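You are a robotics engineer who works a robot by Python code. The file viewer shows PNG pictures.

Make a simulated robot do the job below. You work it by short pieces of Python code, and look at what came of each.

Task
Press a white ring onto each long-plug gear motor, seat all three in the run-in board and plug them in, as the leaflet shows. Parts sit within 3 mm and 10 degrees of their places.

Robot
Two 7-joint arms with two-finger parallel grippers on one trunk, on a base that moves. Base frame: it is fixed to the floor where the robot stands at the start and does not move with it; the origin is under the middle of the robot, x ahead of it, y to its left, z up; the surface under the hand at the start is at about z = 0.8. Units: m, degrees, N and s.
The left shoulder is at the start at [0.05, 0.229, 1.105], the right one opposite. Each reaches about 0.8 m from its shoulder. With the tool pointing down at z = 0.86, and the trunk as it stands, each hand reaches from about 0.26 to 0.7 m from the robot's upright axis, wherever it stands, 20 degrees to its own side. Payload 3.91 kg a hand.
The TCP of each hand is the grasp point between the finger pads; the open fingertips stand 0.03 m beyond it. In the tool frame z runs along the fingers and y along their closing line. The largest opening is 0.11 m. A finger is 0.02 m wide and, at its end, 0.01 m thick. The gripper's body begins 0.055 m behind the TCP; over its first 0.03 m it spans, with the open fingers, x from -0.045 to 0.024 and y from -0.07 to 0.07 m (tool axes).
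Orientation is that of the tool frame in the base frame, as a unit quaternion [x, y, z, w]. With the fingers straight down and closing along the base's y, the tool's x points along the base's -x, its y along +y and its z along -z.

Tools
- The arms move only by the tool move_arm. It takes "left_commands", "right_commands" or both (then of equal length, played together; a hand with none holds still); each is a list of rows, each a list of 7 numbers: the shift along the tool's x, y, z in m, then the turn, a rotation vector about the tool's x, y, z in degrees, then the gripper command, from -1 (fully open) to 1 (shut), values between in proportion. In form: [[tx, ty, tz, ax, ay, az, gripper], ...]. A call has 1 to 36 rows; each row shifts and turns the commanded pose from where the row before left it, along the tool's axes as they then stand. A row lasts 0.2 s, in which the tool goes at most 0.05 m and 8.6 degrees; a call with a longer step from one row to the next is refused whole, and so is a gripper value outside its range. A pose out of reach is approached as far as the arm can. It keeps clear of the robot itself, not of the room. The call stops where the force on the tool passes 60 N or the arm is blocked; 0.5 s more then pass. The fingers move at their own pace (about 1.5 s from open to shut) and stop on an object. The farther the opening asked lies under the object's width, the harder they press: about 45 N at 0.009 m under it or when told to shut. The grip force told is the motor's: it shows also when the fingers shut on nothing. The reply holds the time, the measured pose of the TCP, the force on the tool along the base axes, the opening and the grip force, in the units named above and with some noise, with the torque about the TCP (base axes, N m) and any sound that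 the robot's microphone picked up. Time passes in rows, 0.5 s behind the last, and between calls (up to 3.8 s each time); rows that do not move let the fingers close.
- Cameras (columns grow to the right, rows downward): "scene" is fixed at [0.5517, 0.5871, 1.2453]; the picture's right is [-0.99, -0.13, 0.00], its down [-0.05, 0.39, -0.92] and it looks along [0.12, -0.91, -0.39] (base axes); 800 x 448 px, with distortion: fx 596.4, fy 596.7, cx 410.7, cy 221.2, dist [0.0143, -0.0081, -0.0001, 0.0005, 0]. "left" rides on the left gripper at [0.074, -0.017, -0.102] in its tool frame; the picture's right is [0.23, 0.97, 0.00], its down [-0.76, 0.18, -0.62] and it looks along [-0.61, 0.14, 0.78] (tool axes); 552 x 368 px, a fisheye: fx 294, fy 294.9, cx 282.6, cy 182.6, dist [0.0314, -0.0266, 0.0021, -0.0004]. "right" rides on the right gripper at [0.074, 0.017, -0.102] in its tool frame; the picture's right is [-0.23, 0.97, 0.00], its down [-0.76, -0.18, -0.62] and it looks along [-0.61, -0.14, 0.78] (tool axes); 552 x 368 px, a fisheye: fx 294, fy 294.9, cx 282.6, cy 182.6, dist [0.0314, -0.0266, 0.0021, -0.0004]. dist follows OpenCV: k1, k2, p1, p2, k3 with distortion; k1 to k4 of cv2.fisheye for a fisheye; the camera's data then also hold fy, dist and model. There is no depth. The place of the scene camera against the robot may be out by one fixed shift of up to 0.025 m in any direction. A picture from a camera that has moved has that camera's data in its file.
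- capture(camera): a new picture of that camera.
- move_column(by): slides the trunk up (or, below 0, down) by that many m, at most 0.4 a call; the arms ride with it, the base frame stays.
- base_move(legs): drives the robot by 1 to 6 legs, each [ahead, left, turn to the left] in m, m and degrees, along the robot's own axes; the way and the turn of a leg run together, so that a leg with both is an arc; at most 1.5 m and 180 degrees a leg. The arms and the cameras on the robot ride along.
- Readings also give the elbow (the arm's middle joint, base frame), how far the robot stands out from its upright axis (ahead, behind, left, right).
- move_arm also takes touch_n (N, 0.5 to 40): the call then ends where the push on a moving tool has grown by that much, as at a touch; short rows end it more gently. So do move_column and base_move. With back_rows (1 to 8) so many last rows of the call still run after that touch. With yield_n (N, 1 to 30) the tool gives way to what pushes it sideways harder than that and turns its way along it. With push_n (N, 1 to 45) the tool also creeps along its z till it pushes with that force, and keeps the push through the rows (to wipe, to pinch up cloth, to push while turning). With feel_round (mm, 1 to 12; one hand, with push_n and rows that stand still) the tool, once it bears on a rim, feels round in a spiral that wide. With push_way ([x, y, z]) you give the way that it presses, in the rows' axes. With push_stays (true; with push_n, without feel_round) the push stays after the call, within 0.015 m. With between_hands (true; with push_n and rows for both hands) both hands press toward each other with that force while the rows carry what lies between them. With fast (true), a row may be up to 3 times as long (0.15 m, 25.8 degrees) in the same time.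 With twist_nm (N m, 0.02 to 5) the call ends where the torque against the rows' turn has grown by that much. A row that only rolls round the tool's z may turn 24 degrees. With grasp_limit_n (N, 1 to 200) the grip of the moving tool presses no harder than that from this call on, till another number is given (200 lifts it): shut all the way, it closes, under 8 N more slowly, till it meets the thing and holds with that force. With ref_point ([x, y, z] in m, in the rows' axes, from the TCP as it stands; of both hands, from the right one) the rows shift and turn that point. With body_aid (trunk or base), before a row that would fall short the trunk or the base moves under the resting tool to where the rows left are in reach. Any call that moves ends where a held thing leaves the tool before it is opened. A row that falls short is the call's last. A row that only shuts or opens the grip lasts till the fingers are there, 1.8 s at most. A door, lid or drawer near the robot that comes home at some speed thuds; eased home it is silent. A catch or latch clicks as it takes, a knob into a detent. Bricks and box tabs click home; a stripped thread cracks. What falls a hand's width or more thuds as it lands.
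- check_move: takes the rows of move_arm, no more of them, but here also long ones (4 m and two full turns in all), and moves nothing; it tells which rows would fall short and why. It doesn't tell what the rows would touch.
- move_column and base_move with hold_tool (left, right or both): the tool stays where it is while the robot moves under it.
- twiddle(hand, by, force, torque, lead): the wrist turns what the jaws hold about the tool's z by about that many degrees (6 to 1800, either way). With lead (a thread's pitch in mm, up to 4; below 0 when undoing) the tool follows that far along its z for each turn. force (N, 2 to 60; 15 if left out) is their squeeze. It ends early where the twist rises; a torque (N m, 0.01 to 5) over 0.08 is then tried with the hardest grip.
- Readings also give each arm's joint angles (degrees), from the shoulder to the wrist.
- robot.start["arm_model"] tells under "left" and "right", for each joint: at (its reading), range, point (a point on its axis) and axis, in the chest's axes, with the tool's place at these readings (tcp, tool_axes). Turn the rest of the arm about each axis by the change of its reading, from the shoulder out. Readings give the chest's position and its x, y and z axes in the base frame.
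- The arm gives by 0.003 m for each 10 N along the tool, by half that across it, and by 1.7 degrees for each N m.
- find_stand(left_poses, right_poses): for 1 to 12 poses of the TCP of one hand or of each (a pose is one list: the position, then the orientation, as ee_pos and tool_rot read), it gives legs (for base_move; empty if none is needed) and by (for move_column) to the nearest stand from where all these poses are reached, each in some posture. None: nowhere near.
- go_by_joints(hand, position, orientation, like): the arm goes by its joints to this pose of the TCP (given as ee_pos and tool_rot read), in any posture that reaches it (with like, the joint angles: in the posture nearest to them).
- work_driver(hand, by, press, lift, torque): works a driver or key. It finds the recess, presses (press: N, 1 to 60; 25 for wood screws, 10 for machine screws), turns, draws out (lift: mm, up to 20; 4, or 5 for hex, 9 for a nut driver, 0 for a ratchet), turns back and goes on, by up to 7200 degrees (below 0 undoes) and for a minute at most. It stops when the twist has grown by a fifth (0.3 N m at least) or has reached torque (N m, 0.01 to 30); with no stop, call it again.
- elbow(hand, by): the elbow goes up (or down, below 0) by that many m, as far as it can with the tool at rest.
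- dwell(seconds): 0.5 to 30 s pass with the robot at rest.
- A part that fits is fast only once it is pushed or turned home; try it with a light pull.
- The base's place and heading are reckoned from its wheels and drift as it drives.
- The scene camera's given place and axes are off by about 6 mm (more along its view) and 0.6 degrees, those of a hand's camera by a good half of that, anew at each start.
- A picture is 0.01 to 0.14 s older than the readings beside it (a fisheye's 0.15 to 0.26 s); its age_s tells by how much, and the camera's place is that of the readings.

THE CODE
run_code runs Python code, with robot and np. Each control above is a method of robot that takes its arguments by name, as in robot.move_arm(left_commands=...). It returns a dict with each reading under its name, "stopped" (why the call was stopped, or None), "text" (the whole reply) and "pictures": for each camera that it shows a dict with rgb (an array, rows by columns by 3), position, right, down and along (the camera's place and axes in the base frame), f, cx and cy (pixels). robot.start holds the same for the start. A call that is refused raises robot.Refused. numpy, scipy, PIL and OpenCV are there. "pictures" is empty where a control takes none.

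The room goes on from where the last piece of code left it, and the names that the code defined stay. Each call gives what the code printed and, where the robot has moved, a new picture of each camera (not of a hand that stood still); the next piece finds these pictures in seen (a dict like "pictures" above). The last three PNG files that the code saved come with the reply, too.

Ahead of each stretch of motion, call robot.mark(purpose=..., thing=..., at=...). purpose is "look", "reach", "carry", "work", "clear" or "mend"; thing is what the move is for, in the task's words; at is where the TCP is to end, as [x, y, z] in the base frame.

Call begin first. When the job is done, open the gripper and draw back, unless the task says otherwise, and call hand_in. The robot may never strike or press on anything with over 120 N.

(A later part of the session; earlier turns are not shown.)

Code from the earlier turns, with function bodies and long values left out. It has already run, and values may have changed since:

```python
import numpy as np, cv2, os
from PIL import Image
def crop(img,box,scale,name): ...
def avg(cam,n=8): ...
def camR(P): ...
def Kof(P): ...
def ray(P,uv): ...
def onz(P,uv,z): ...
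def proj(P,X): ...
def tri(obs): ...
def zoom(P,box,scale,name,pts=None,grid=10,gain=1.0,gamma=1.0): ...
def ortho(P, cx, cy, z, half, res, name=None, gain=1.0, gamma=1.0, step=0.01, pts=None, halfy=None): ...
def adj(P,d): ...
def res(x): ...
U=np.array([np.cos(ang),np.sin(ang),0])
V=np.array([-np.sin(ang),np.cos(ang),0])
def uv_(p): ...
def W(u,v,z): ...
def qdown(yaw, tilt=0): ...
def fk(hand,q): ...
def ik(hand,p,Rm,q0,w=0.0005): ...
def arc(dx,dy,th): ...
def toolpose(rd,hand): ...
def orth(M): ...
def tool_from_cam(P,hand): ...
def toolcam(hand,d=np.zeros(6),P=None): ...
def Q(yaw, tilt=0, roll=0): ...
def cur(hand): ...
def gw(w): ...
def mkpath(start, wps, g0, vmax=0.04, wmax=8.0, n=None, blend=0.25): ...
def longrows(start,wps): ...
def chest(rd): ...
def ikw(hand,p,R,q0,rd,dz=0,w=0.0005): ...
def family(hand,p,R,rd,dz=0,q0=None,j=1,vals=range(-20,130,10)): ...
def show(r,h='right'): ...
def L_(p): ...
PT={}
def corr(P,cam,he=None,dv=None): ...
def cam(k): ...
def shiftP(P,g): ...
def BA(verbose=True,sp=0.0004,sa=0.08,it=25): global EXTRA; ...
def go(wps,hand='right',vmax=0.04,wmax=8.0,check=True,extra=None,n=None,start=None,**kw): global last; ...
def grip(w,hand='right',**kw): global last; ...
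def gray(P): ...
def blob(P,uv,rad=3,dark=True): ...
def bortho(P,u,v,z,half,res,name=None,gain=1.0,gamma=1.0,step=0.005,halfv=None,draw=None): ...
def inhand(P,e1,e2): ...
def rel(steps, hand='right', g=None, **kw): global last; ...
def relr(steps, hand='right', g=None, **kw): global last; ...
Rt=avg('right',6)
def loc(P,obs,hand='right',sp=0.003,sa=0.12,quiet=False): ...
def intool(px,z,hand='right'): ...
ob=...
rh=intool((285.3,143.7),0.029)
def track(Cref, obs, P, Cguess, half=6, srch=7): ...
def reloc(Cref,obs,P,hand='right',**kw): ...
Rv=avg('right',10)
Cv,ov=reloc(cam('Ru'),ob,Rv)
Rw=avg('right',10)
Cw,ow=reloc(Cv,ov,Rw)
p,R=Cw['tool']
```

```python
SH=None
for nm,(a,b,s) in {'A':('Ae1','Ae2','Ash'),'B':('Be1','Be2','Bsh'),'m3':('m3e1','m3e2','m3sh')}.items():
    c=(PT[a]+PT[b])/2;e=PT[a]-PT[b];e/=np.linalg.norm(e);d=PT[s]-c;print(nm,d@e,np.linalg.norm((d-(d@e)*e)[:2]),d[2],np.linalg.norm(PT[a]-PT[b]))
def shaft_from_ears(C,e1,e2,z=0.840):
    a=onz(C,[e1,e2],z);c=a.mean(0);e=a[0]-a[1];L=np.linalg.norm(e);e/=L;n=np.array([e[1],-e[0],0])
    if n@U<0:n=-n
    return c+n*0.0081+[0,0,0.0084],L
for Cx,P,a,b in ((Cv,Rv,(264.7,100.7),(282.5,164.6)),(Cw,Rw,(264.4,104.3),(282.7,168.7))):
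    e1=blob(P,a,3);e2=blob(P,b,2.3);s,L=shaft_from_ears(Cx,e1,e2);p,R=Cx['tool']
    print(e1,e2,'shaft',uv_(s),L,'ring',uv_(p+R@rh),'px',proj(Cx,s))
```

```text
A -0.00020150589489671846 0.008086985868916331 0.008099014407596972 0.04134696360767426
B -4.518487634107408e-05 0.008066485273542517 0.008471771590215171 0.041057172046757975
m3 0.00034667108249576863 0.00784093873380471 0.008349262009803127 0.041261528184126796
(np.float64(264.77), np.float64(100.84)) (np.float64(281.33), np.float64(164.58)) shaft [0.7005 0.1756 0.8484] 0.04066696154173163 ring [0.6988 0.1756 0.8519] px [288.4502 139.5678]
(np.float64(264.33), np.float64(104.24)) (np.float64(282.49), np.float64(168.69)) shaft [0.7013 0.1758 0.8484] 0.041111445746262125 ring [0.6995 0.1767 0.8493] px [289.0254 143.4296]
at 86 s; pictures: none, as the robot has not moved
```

```python
robot.mark(purpose='work',thing='white ring',at=L_(W(0.701,0.1765,0.8745)))
r=relr([(0.0004,-0.00018,0)]*5+[(0,0,0)]*2,push_n=5)
print([l for l in r['text'].split('\n') if not l.startswith(('left','chest','stands','robot','trunk','right_'))])
Rx=avg('right',8);Cx,ox=reloc(Cv,{k:v for k,v in ov.items() if k!='m3e1'},Rx);p,R=Cx['tool']
e1=blob(Rx,proj(Cx,PT['m3e1']),3.5);e2=blob(Rx,proj(Cx,PT['m3e2']),2.8);s,L=shaft_from_ears(Cx,e1,e2)
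print('ring',uv_(p+R@rh),'shaft',uv_(s),L)
zoom(Rx,(235,85,320,180),12,'a.png',grid=5,gamma=0.7)
```

```text
{'stopped': None, 'right_ee_pos': [0.7109, -0.1323, 0.8774], 'right_force': [0.9, -0.9, 6.2], 'right_moment': [0.01, 0.0, 0.03], 'right_gripper_width': 0.0084, 'right_grip_force': 45.2, 'right_joint angles': [91.5, 23.6, -119.0, 107.8, -97.9, 62.5, -3.1]}
['heard: snap'] [('left_mean force', [-0.42, -0.03, 0.05]), ('right_mean force', [0.64, -0.4, 2.94]), ("right joints allow a turn about the tool's z of", [180.0, -170.0]), ('heard', 'snap')]
at [0.701  0.1765 0.8755] moved mm [ 1.4782 -0.4511 -3.3487] deg [-0.0554 -0.0685 -0.0144]
['time_s: 87.4', "right joints allow a turn about the tool's z of: [180.0, -170.0]", 'heard: snap']
10 of 10 dv mm [-0.2734 -0.1817  0.3759] [ 0.1078 -0.0885 -0.0529] rms 0.28 {'h3Lbf': (np.float64(0.0), np.float64(-0.8))}
ring [0.7007 0.1754 0.8469] shaft [0.7001 0.1761 0.8484] 0.03907170433997553
at 87 s; pictures: scene, a.png
```

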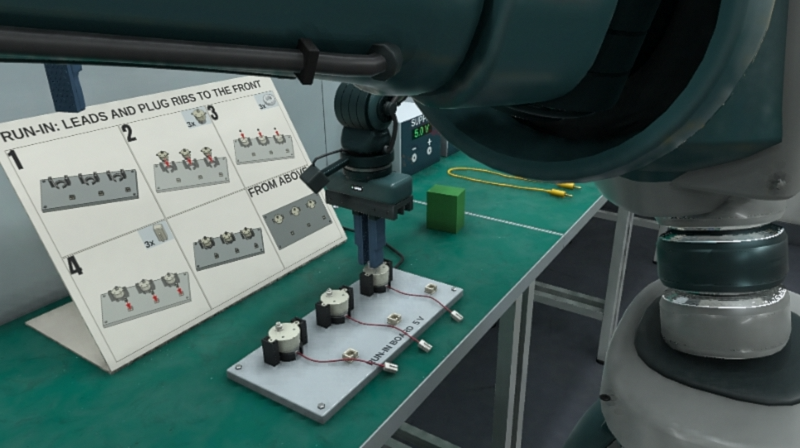

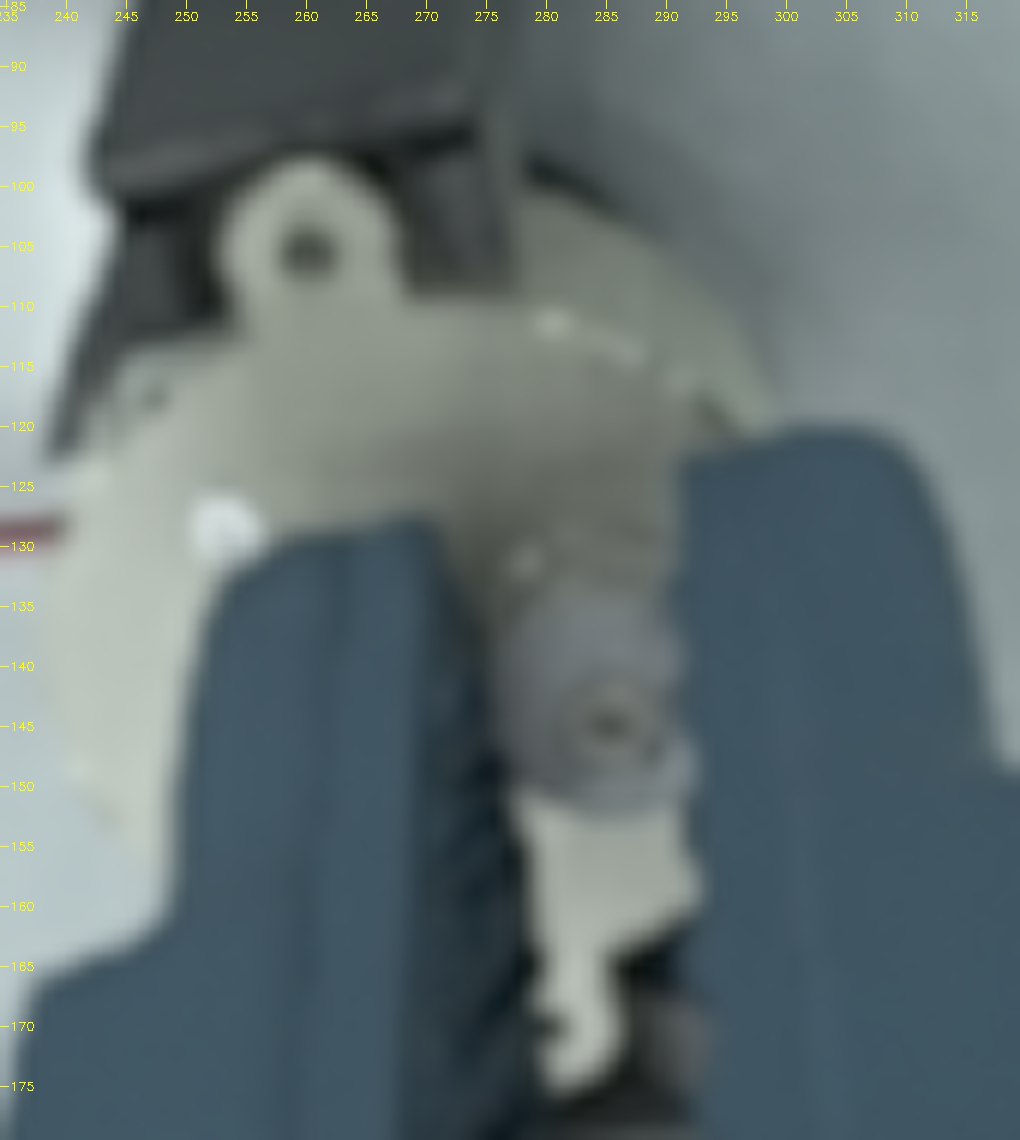

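```python
def state(tag,ref,obs,keys=('m3e1',),hand='right'):
    P=avg(hand,6);C,o=reloc(ref,obs,P,quiet=True);p,R=C['tool']
    print(tag,'ring',uv_(p+R@rh),[ (k,blob(P,proj(C,PT[k]),4),np.round(proj(C,PT[k]),2)) for k in keys]);return P,C
ob3={k:v for k,v in ov.items() if k!='m3e1'}
r=relr([(0,0,0)]*5,push_n=15)
P1,_=state('pressed',Cv,ob3)
r=relr([(0,0,0.003)]*3+[(0,0,0.0008),(0,0,0),(0,0,0)])
P2,_=state('pulled',Cv,ob3)
Image.fromarray(np.hstack([zoom(P,(225,65,320,180),8,None,grid=5,gamma=0.7) for P in(P1,P2)])).save('a.png')
```

```text
{'stopped': None, 'right_ee_pos': [0.7106, -0.133, 0.8772], 'right_force': [-1.1, -2.2, 14.7], 'right_moment': [-0.06, -0.01, 0.01], 'right_gripper_width': 0.0088, 'right_grip_force': 44.9, 'right_joint angles': [91.4, 23.6, -119.0, 107.6, -98.1, 62.5, -3.2]}
[] [('left_mean force', [0.06, 0.08, 0.03]), ('right_mean force', [-0.3, -1.6, 12.58]), ("right joints allow a turn about the tool's z of", [180.0, -170.0])]
at [0.7017 0.1781 0.8759] moved mm [0.7168 1.552  0.4443] deg [-0.016  -0.2604  0.0883]
10 of 10 pressed ring [0.7019 0.1758 0.8464] [('m3e1', (np.float64(259.64), np.float64(106.05)), array([258.17, 106.55]))]
{'stopped': None, 'right_ee_pos': [0.7098, -0.1324, 0.8809], 'right_force': [-0.8, 0.5, -0.7], 'right_moment': [-0.01, -0.01, -0.01], 'right_gripper_width': 0.0088, 'right_grip_force': 45.1, 'right_joint angles': [91.9, 23.9, -118.7, 108.3, -97.6, 63.0, -3.2]}
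[] [('left_mean force', [-0.16, 0.17, -0.11]), ('right_mean force', [0.14, 0.55, -0.54]), ("right joints allow a turn about the tool's z of", [180.0, -170.0])]
at [0.7006 0.1753 0.88  ] moved mm [-1.1548 -2.7376  4.0491] deg [ 0.0207  0.2589 -0.088 ]
10 of 10 pulled ring [0.7006 0.1751 0.8504] [('m3e1', (np.float64(260.17), np.float64(105.64)), array([260.86, 101.68]))]
at 90 s; pictures: scene, right, a.png
```

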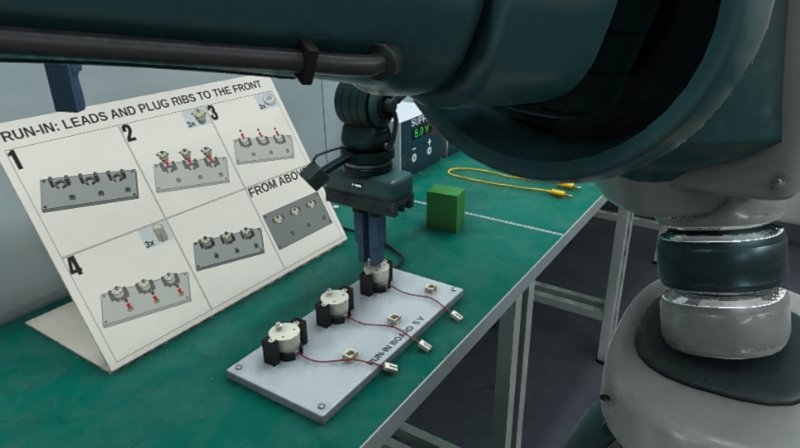

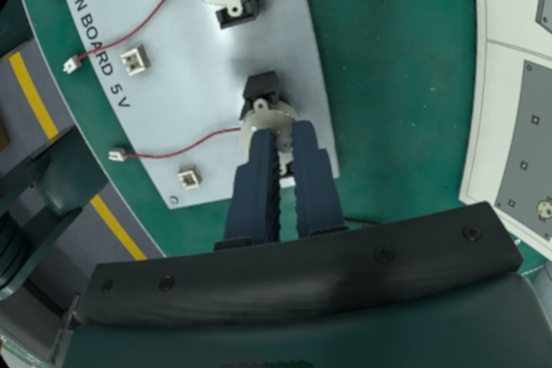

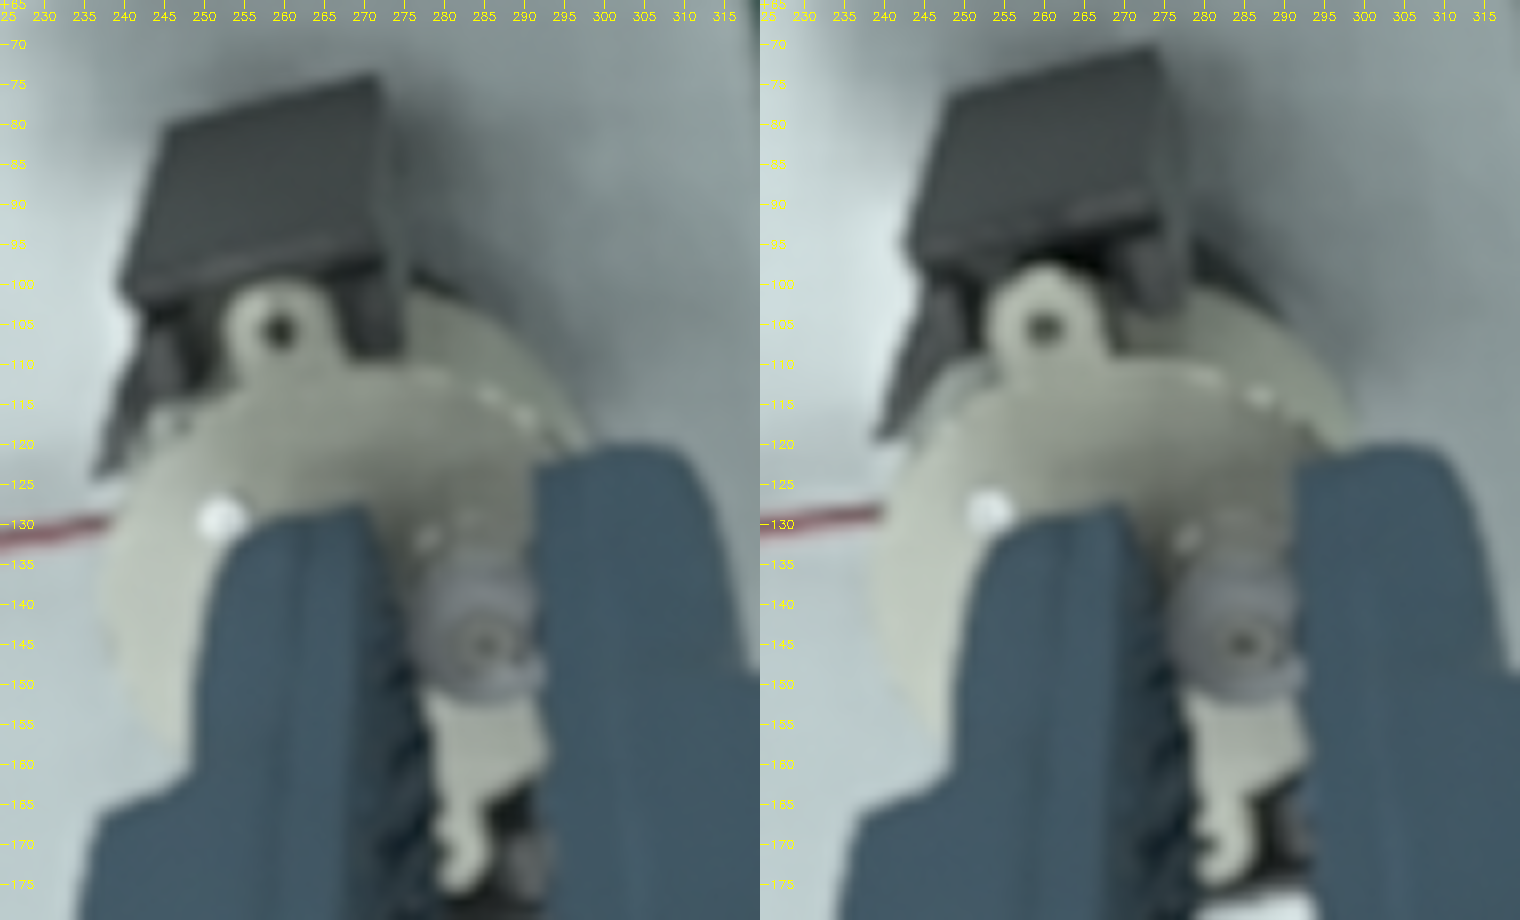

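```python
r=relr([(0,0,-0.0015)]*6,touch_n=4)
P3,_=state('down',Cv,ob3)
robot.mark(purpose='clear',thing='white ring',at=L_(W(0.70,0.176,0.90)))
r=relr([(0,0,0),(0,0,0)],g=gw(0.024))
P4=avg('right',6)
Image.fromarray(np.hstack([zoom(P,(225,65,320,180),8,None,grid=5,gamma=0.7) for P in(P3,P4)])).save('a.png')
s=cur('right')
def tcp_for(tip,R,corner=0.0): return tip-R.apply([corner,0,0.03])
for dz in (0,):
  for name,ring,yaw,tilt in (('r2',W(0.9493,-0.0463,0.80),-90,0),('r2',W(0.9493,-0.0463,0.80),-180,-15),('r2',W(0.9493,-0.0463,0.80),-180,-29),('r3',W(1.0254,-0.0444,0.80),-180,-35),('r3',W(1.0254,-0.0444,0.80),0,20)):
    R=Q(yaw,tilt);t=tcp_for(ring,R,-0.01 if tilt<0 else (0.01 if tilt>0 else 0))
    w=[(W(0.70,0.176,0.92),Q(-90),0),(W(0.78,-0.03,0.94),Q((yaw-90)/2,tilt/2),0),(t+[0,0,0.05],R,0),(t,R,0)]
    print(name,yaw,tilt,uv_(t),uv_(R.apply([0,0,1])),robot.check_move(right_commands=longrows(s,w))['text'])
```

```text
{'stopped': "stopped in row 5 (right hand): the force on the tool changed by as much as was asked; the commanded pose now lies on the row's line, as far along as the tool got", 'right_ee_pos': [0.7117, -0.1321, 0.8766], 'right_force': [-0.1, -0.3, 0.8], 'right_moment': [0.0, 0.01, -0.01], 'right_gripper_width': 0.0088, 'right_grip_force': 45.2, 'right_joint angles': [91.4, 23.7, -118.8, 107.7, -97.8, 62.8, -3.4]}
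[] [("right joints allow a turn about the tool's z of", [180.0, -170.0]), ('stopped in row 5 (right hand)', "the force on the tool changed by as much as was asked; the commanded pose now lies on the row's line, as far along as the tool got")]
at [0.7024 0.1762 0.8769] moved mm [ 1.8797  0.8526 -3.0304] deg [-0.0306  0.0997  0.0445]
10 of 10 down ring [0.7015 0.1755 0.8468] [('m3e1', (np.float64(260.08), np.float64(105.68)), array([258.78, 105.48]))]
{'stopped': None, 'right_ee_pos': [0.7117, -0.1321, 0.8766], 'right_force': [-0.6, -0.3, -0.7], 'right_moment': [-0.02, -0.04, 0.0], 'right_gripper_width': 0.0239, 'right_grip_force': 0.0, 'right_joint angles': [91.4, 23.7, -118.8, 107.7, -97.9, 62.8, -3.4]}
[] [('left_mean force', [0.1, -0.21, -0.02]), ('right_mean force', [-0.16, -0.36, 0.15]), ("right joints allow a turn about the tool's z of", [180.0, -170.0])]
at [0.7024 0.1762 0.8769] moved mm [-0.0263  0.0116 -0.004 ] deg [ 0.005   0.0082 -0.009 ]
r2 -90 0 [ 0.9493 -0.0463  0.83  ] [ 0.  0. -1.] every row is in reach
r2 -180 -15 [ 0.9512 -0.0463  0.8316] [ 0.2588  0.     -0.9659] every row is in reach
r2 -180 -29 [ 0.9435 -0.0463  0.8311] [ 0.4848  0.     -0.8746] every row is in reach
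r3 -180 -35 [ 1.0164 -0.0444  0.8303] [ 0.5736  0.     -0.8192] every row is in reach
r3 0 20 [ 1.0245 -0.0444  0.8316] [ 0.342  -0.     -0.9397] right hand would fall short: row 4 (row 4: joint 7 at its end (1 is at the shoulder); short by 0.039 m and 0.0 degrees; the last pose is in reach with the trunk moved by -0.05 m; with body_aid the robot looks for a place from which the rows are in reach)
at 92 s; pictures: scene, right, a.png
```

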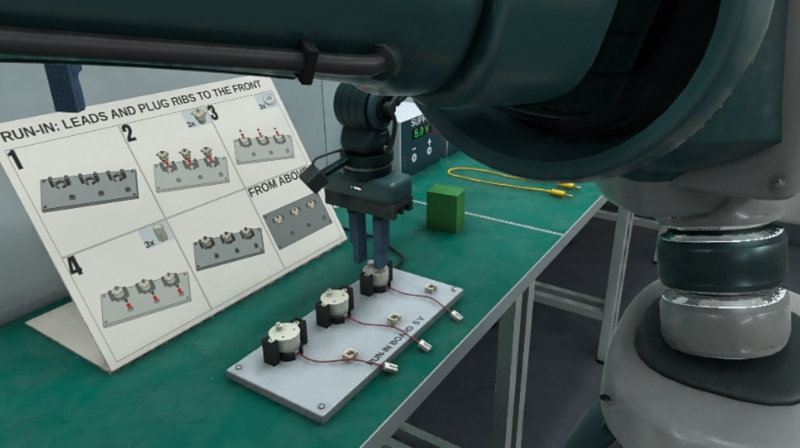

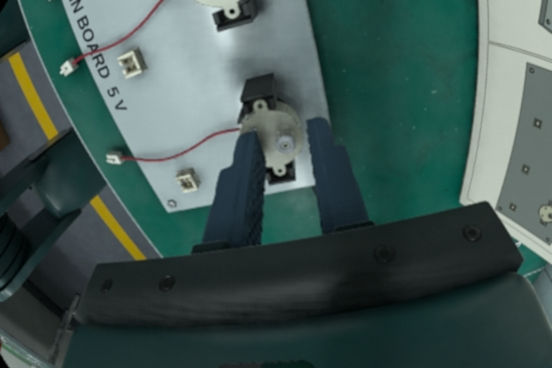

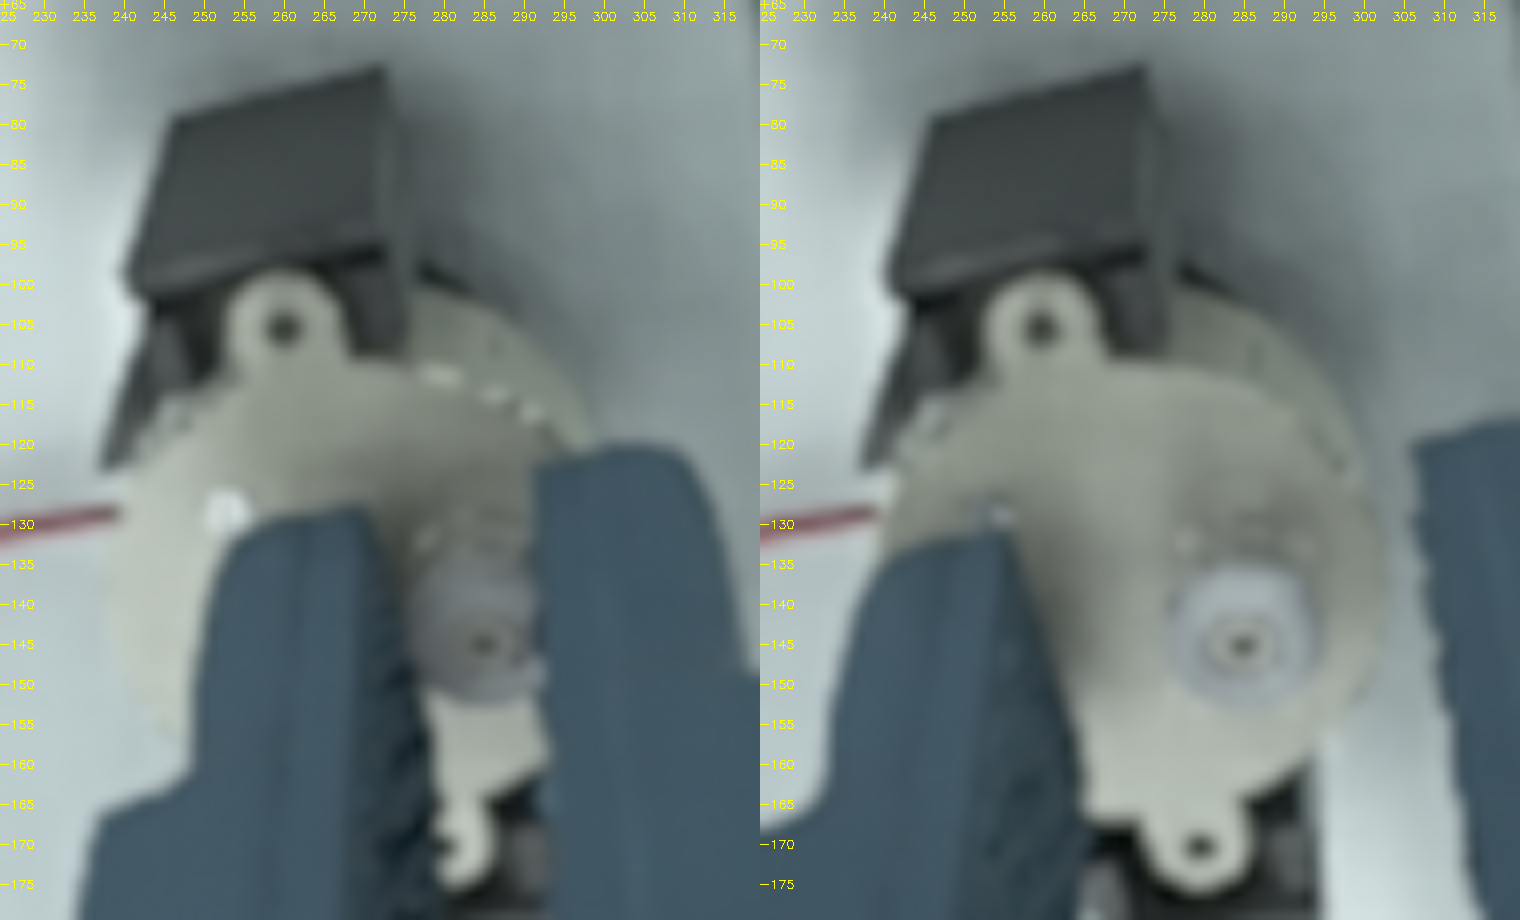

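```python
R2=Q(-180,-15);ring=W(0.9493,-0.0463,0.80);t2=tcp_for(ring-0.0024*U,R2,-0.0095)
robot.mark(purpose='reach',thing='white ring',at=L_(t2))
g=gw(0.024)
r=go([(W(0.702,0.176,0.925),Q(-90),g),(W(0.77,-0.01,0.945),Q(-150,-8),g),(W(0.90,-0.046,0.91),R2,g),(t2+[0,0,0.012],R2,g)],vmax=0.03)
```

```text
{'stopped': None, 'right_ee_pos': [0.8406, -0.4373, 0.8433], 'right_force': [0.7, -0.2, 0.2], 'right_moment': [0.03, 0.01, -0.01], 'right_gripper_width': 0.0239, 'right_grip_force': 0.1, 'right_joint angles': [81.7, 33.7, -113.1, 56.6, -87.3, 49.1, 27.2]}
[] [("right joints allow a turn about the tool's z of", [140.0, -200.0])]
rows 19 at [ 0.9455 -0.046   0.8426] err mm [-2.8163  0.279  -0.8107] deg [ 0.4527 -0.3495 -0.0113]
at 96 s; pictures: scene, right
```

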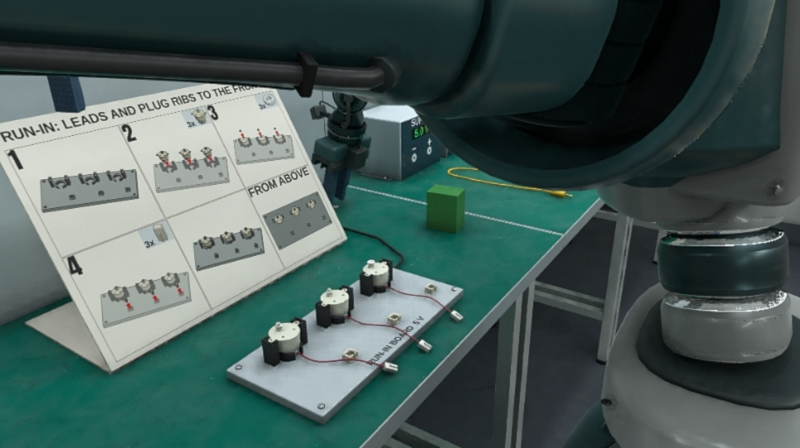

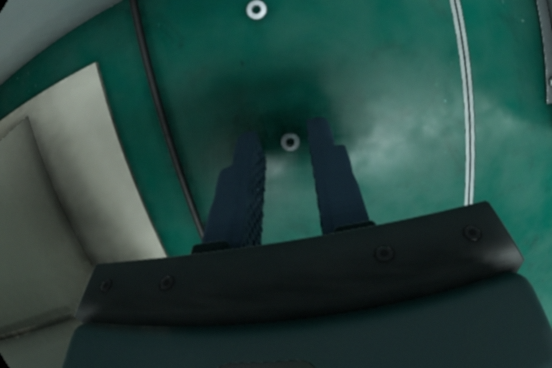

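```python
Ry=avg('right',10);Sy=avg('scene',6);C=corr(Ry,'right');p,R=C['tool']
def ringc(P,uv,rad=13):
    g=P['rgbf'][...,0];uv=np.array(uv,float)
    for it in range(3):
        x0,y0=np.round(uv).astype(int);ys,xs=np.mgrid[max(0,y0-rad):y0+rad+1,x0-rad:x0+rad+1];w=g[ys,xs];m=np.hypot(xs-uv[0],ys-uv[1])<=rad
        lo=np.percentile(w[m],20);hi=np.percentile(w[m],85);b=np.clip((w-lo)/(0.7*(hi-lo)),0,1)*m;b[b<0.2]=0
        uv=np.array([(b*xs).sum(),(b*ys).sum()])/b.sum()
    return uv
a=ringc(Ry,(290,142));b=ringc(Ry,(256.5,9.5));print(a,b,blob(Ry,a,4),blob(Ry,b,4))
print('ring2',uv_(onz(C,a,0.8015)),'ring3',uv_(onz(C,b,0.8015)),'low corner',uv_(p+R@[-0.0095,0,0.03]))
zoom(Ry,(0,0,350,190),4.4,'a.png',grid=20,gamma=0.7);zoom(Sy,(290,90,400,220),9,'b.png',gamma=0.7)
```

```text
[289.945  143.7282] [256.2516   9.3601] (np.float64(289.84), np.float64(141.43)) (np.float64(255.91), np.float64(9.27))
ring2 [ 0.9481 -0.0467  0.8015] ring3 [ 1.023  -0.0458  0.8015] low corner [ 0.9442 -0.0457  0.8112]
at 96 s; pictures: a.png, b.png
```

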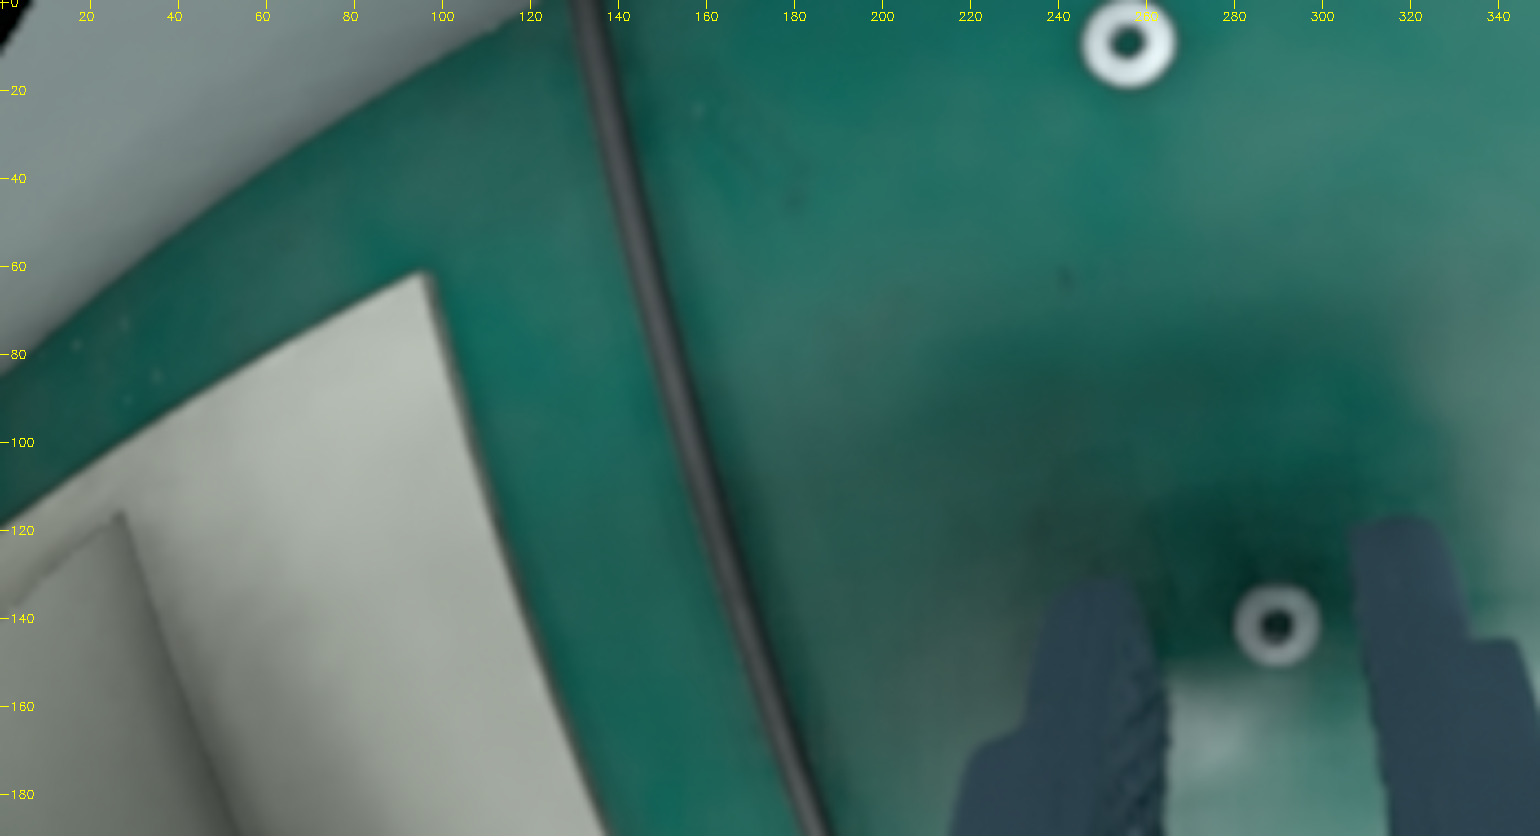

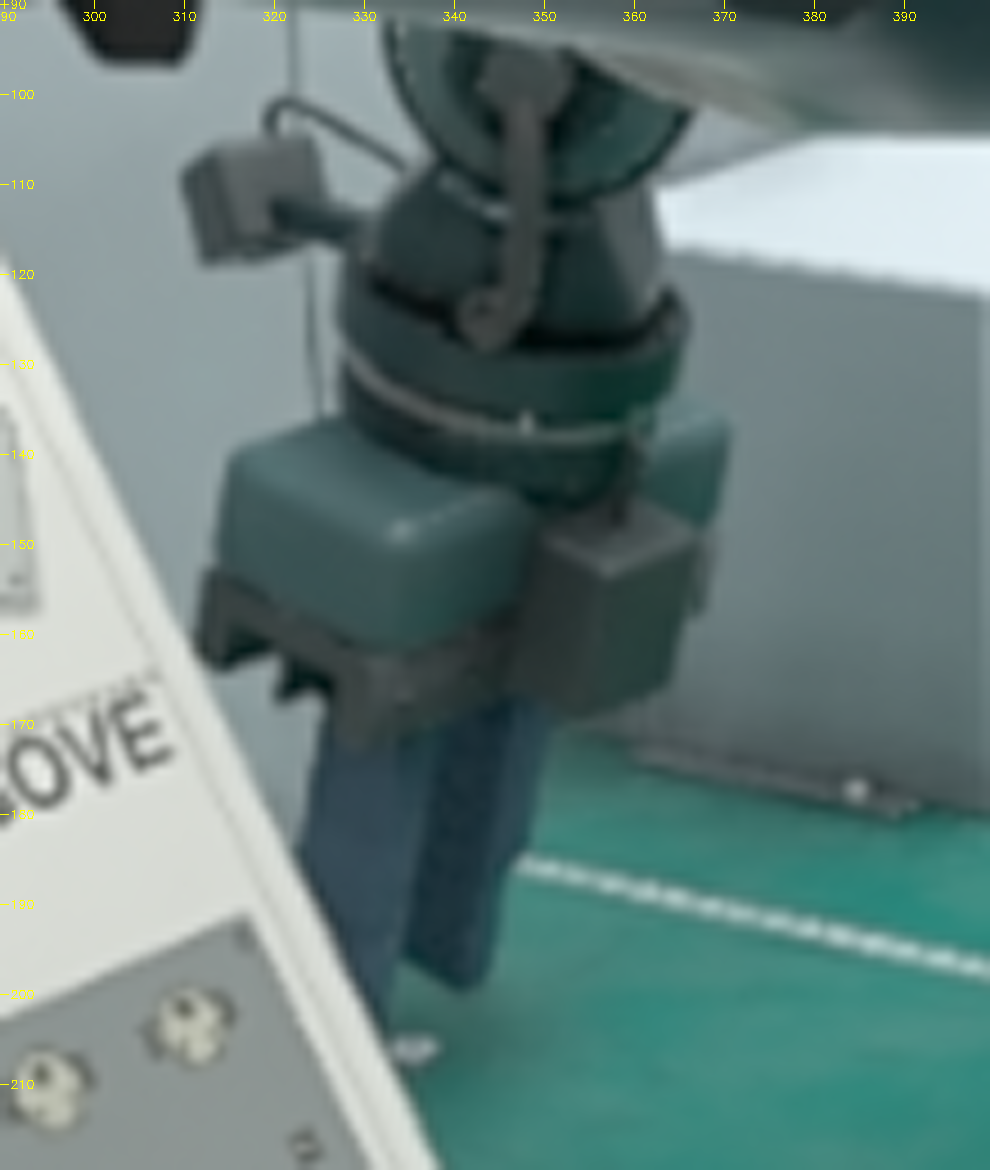

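```python
print(uv_(onz(C,(289.84,141.43),0.8015)))
r=relr([(0.0015,-0.0005,-0.003),(0.0011,-0.0005,-0.003)]+[(0,0,-0.0015)]*8,g=gw(0.018),touch_n=3)
```

```text
[ 0.9494 -0.047   0.8015]
{'stopped': "stopped in row 7 (right hand): the force on the tool changed by as much as was asked; the commanded pose now lies on the row's line, as far along as the tool got", 'right_ee_pos': [0.8435, -0.4375, 0.8324], 'right_force': [-0.1, 0.3, -0.6], 'right_moment': [-0.03, 0.06, -0.03], 'right_gripper_width': 0.0178, 'right_grip_force': 0.1, 'right_joint angles': [79.9, 32.3, -112.5, 53.5, -86.6, 48.4, 25.5]}
[] [("right joints allow a turn about the tool's z of", [150.0, -190.0]), ('stopped in row 7 (right hand)', "the force on the tool changed by as much as was asked; the commanded pose now lies on the row's line, as far along as the tool got")]
at [ 0.9508 -0.0463  0.8316] moved mm [  5.3407  -0.3094 -11.0295] deg [-0.0696 -0.1367  0.1179]
at 98 s; pictures: scene, right
```

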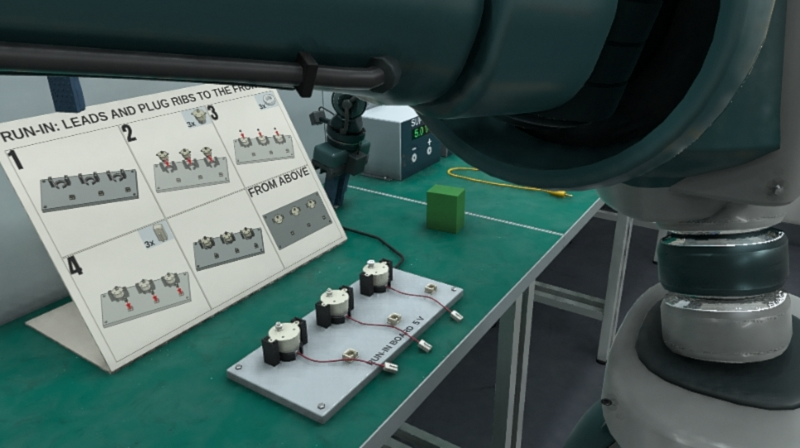

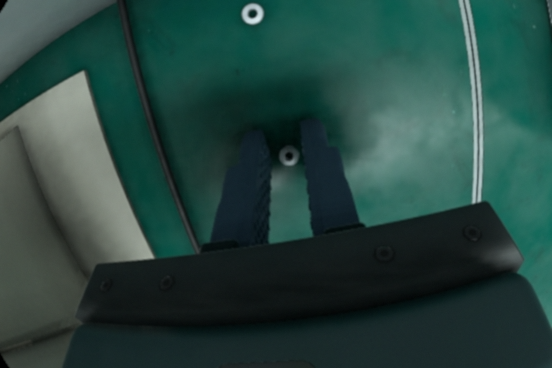

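```python
Rz=avg('right',10);C=corr(Rz,'right');p,R=C['tool']
def on_table_rel(C,px,corner_x,h=0.001):
    p,R=C['tool'];c=p+R@[corner_x,0,0.03];X=onz(C,px,c[2]+h);return uv_(X-c),R.T@(X-p)
c0=proj(C,p+R@[-0.007,0,0.0295]);a=blob(Rz,c0,7);a=blob(Rz,a,4);print(c0,a,on_table_rel(C,a,-0.0095))
zoom(Rz,(245,115,330,185),13,'a.png',grid=5,gamma=0.6,pts=proj(C,[p+R@np.array([x,y,0.03]) for x in(-.0095,.0095) for y in(-.0098,.0098)]))
```

```text
[287.942  152.8441] (np.float64(288.77), np.float64(155.16)) (array([ 0.0009, -0.0001,  0.001 ]), array([-0.0084,  0.0001,  0.0293]))
at 98 s; pictures: a.png
```

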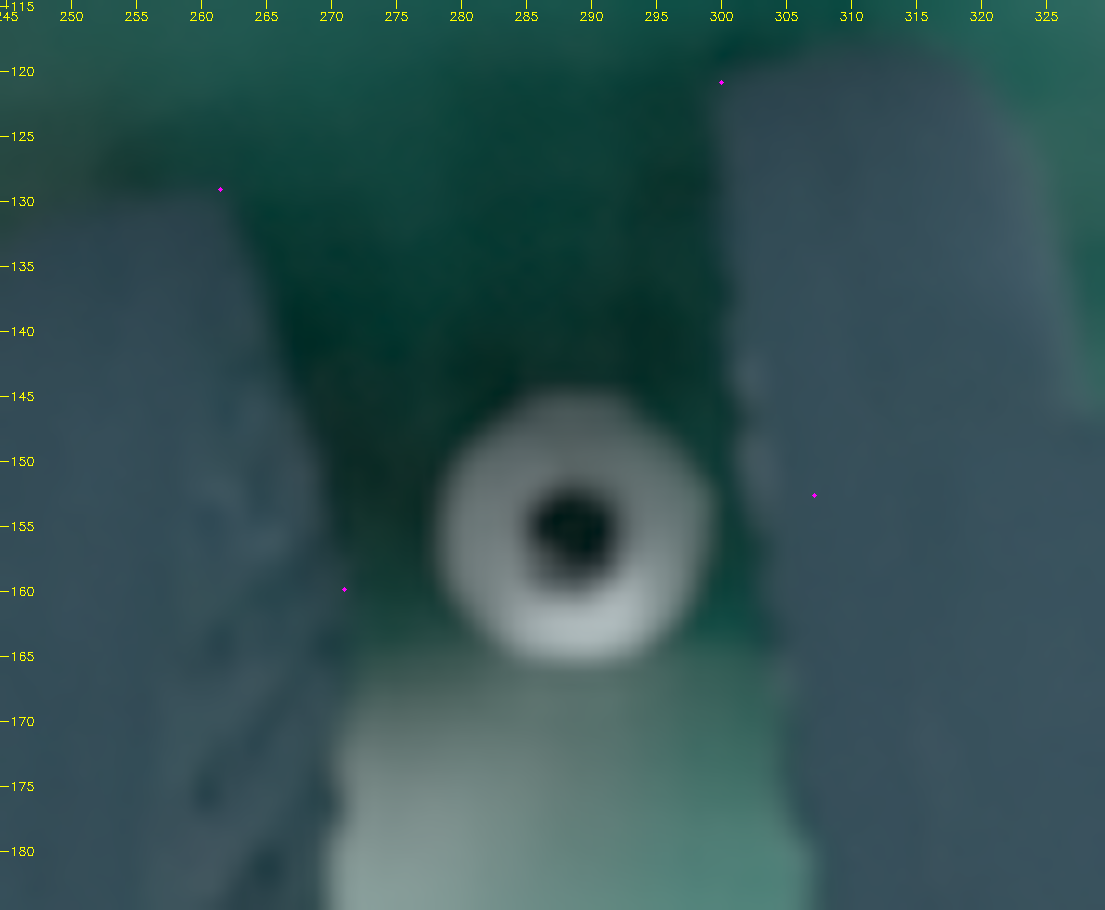

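```python
r=relr([(-0.0009,0,-0.0002),(-0.0009,0,-0.0002),(0,0,0),(0,0,0)],g=gw(0.0145))
Rz2=avg('right',8);C=corr(Rz2,'right');p,R=C['tool']
a=blob(Rz2,(288,152.5),7);a=blob(Rz2,a,4);d,_=on_table_rel(C,a,-0.0095);print(a,d,_)
if 0.0012<d[0]<0.0042:
    r=grip(0.0)
Rz3=avg('right',8)
Image.fromarray(np.hstack([zoom(P,(255,115,320,185),11,None,grid=5,gamma=0.6) for P in(Rz2,Rz3)])).save('a.png')
```

```text
{'stopped': None, 'right_ee_pos': [0.8418, -0.4371, 0.8315], 'right_force': [-0.4, -0.2, 0.4], 'right_moment': [0.0, -0.03, 0.01], 'right_gripper_width': 0.0148, 'right_grip_force': 0.1, 'right_joint angles': [80.1, 32.6, -112.7, 54.2, -86.9, 48.3, 26.0]}
[] [('left_mean force', [-0.16, -0.09, -0.06]), ('right_mean force', [-0.2, -0.34, 0.07]), ("right joints allow a turn about the tool's z of", [140.0, -190.0])]
at [ 0.948  -0.0459  0.8311] moved mm [-2.8199  0.408  -0.5176] deg [ 0.0226 -0.0316  0.1123]
(np.float64(288.22), np.float64(152.7)) [ 0.0023 -0.0001  0.001 ] [-0.007   0.0001  0.0296]
{'stopped': None, 'right_ee_pos': [0.8418, -0.4371, 0.8315], 'right_force': [-0.1, -0.1, -0.5], 'right_moment': [-0.01, -0.01, 0.0], 'right_gripper_width': 0.0091, 'right_grip_force': 44.8, 'right_joint angles': [80.1, 32.6, -112.7, 54.2, -86.9, 48.3, 26.0]}
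[] [('left_mean force', [-0.04, -0.16, 0.35]), ('right_mean force', [0.11, -0.04, -0.14]), ("right joints allow a turn about the tool's z of", [140.0, -190.0])]
at 100 s; pictures: scene, right, a.png
```

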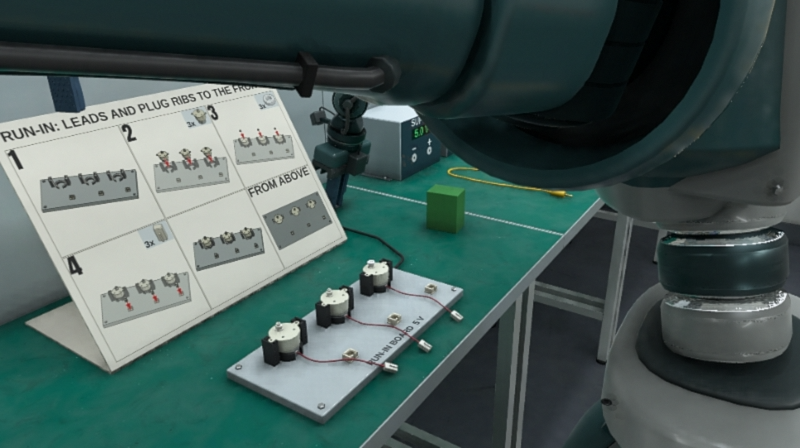

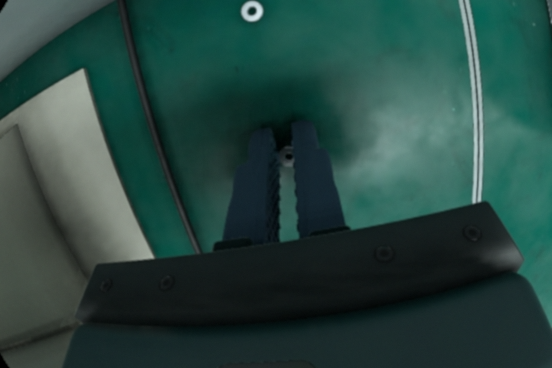

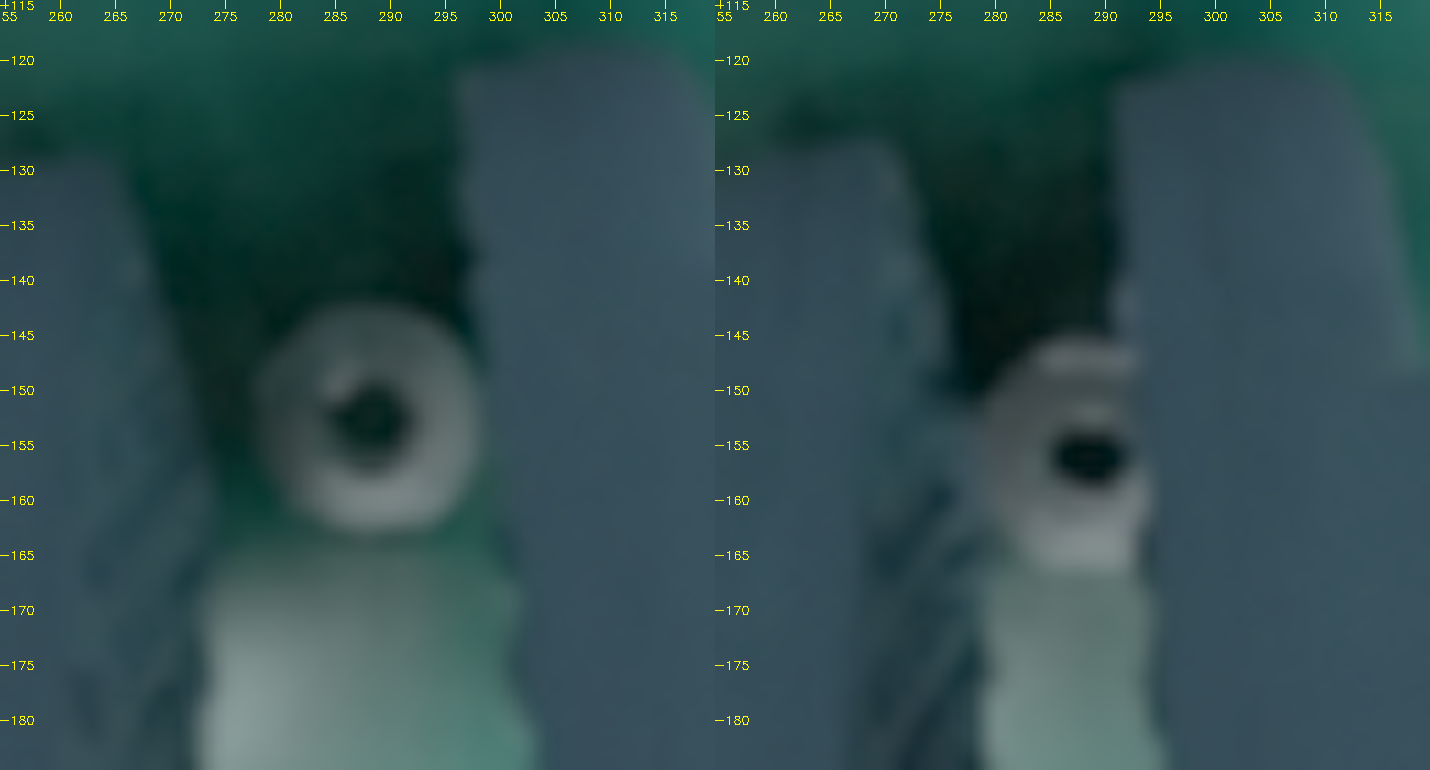

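```python
Rz4=avg('right',24);Sz=avg('scene',24)
Image.fromarray(np.hstack([zoom(P,(270,a,305,a+40),14,None,grid=5,gamma=0.8,gain=1.8) for P,a in((Rz2,133),(Rz4,135),(Rt,124))])).save('a.png')
zoom(Sz,(320,185,355,215),30,'b.png',grid=5,gamma=0.7)
```

```text
at 100 s; pictures: a.png, b.png
```

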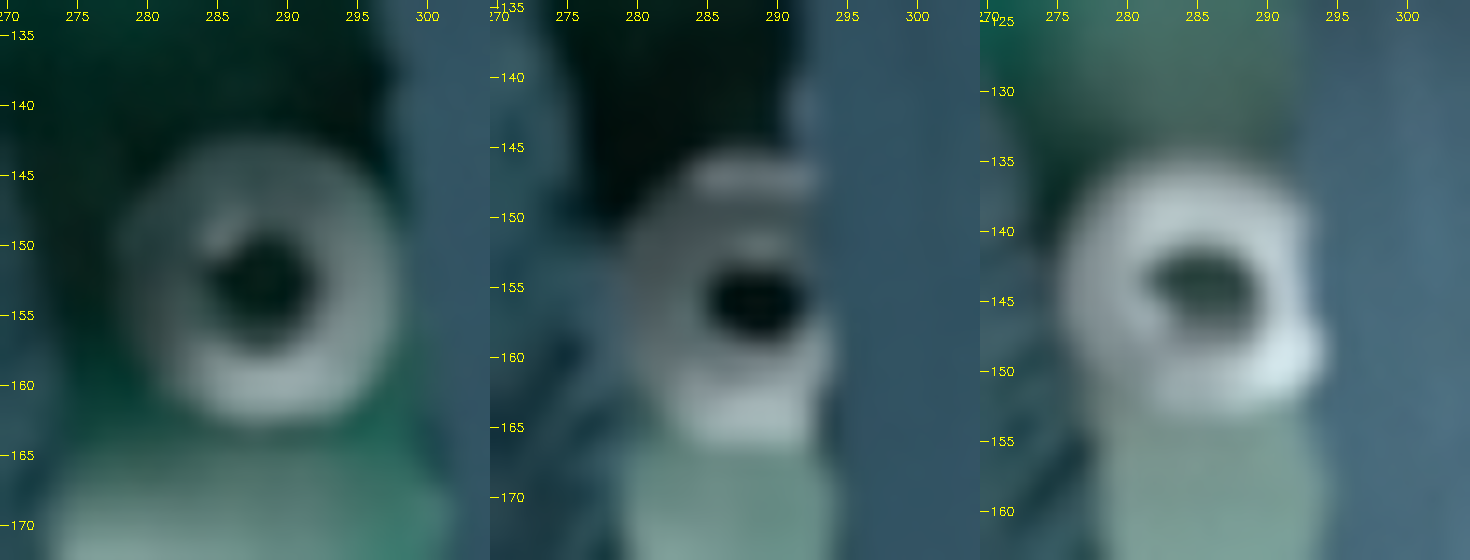

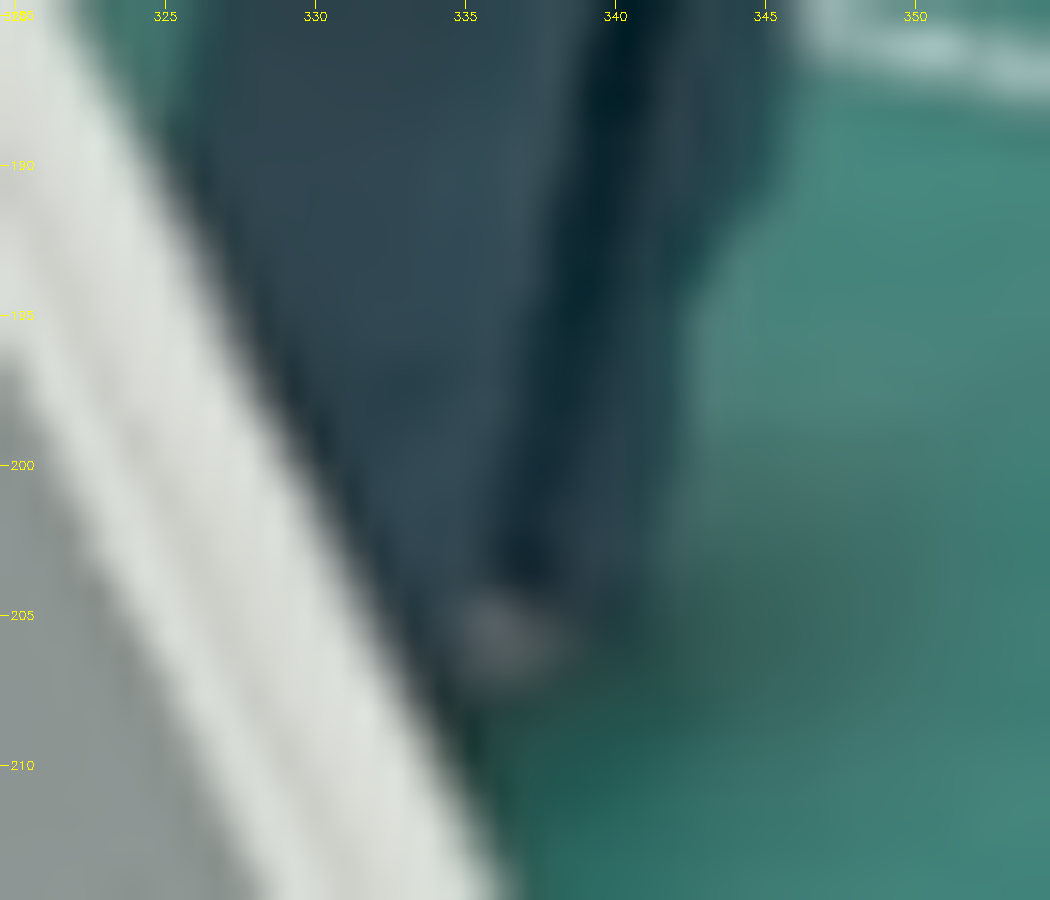

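```python
p,R=cur('right');b=uv_(p)
rh2=intool((288.6,156),0.029);print(rh2)
Rp2=Q(-180,-15);tp=PT['m2sh']+[0,0,0.012]-Rp2.apply(rh2)
robot.mark(purpose='carry',thing='white ring',at=L_(tp-[0,0,0.0135]))
r=go([(W(b[0]-0.005,b[1],0.87),R,1),(W(0.86,-0.04,0.915),Rp2,1),(W(0.74,0.03,0.925),Rp2,1),(tp+[0,0,0.02]-0.03*V,Rp2,1),(tp,Rp2,1)],vmax=0.03)
```

```text
[-0.0087 -0.      0.029 ]
{'stopped': None, 'right_ee_pos': [0.7487, -0.0519, 0.8929], 'right_force': [0.2, 0.0, 0.0], 'right_moment': [0.02, 0.0, 0.0], 'right_gripper_width': 0.0091, 'right_grip_force': 45.5, 'right_joint angles': [86.8, 10.0, -111.5, 106.5, -115.0, 73.2, 104.7]}
[] [("right joints allow a turn about the tool's z of", [110.0, -280.0])]
rows 20 at [0.7012 0.2649 0.8928] err mm [-0.6508  0.2413  1.8647] deg [-0.1071  0.1768  0.1778]
at 104 s; pictures: scene, right
```

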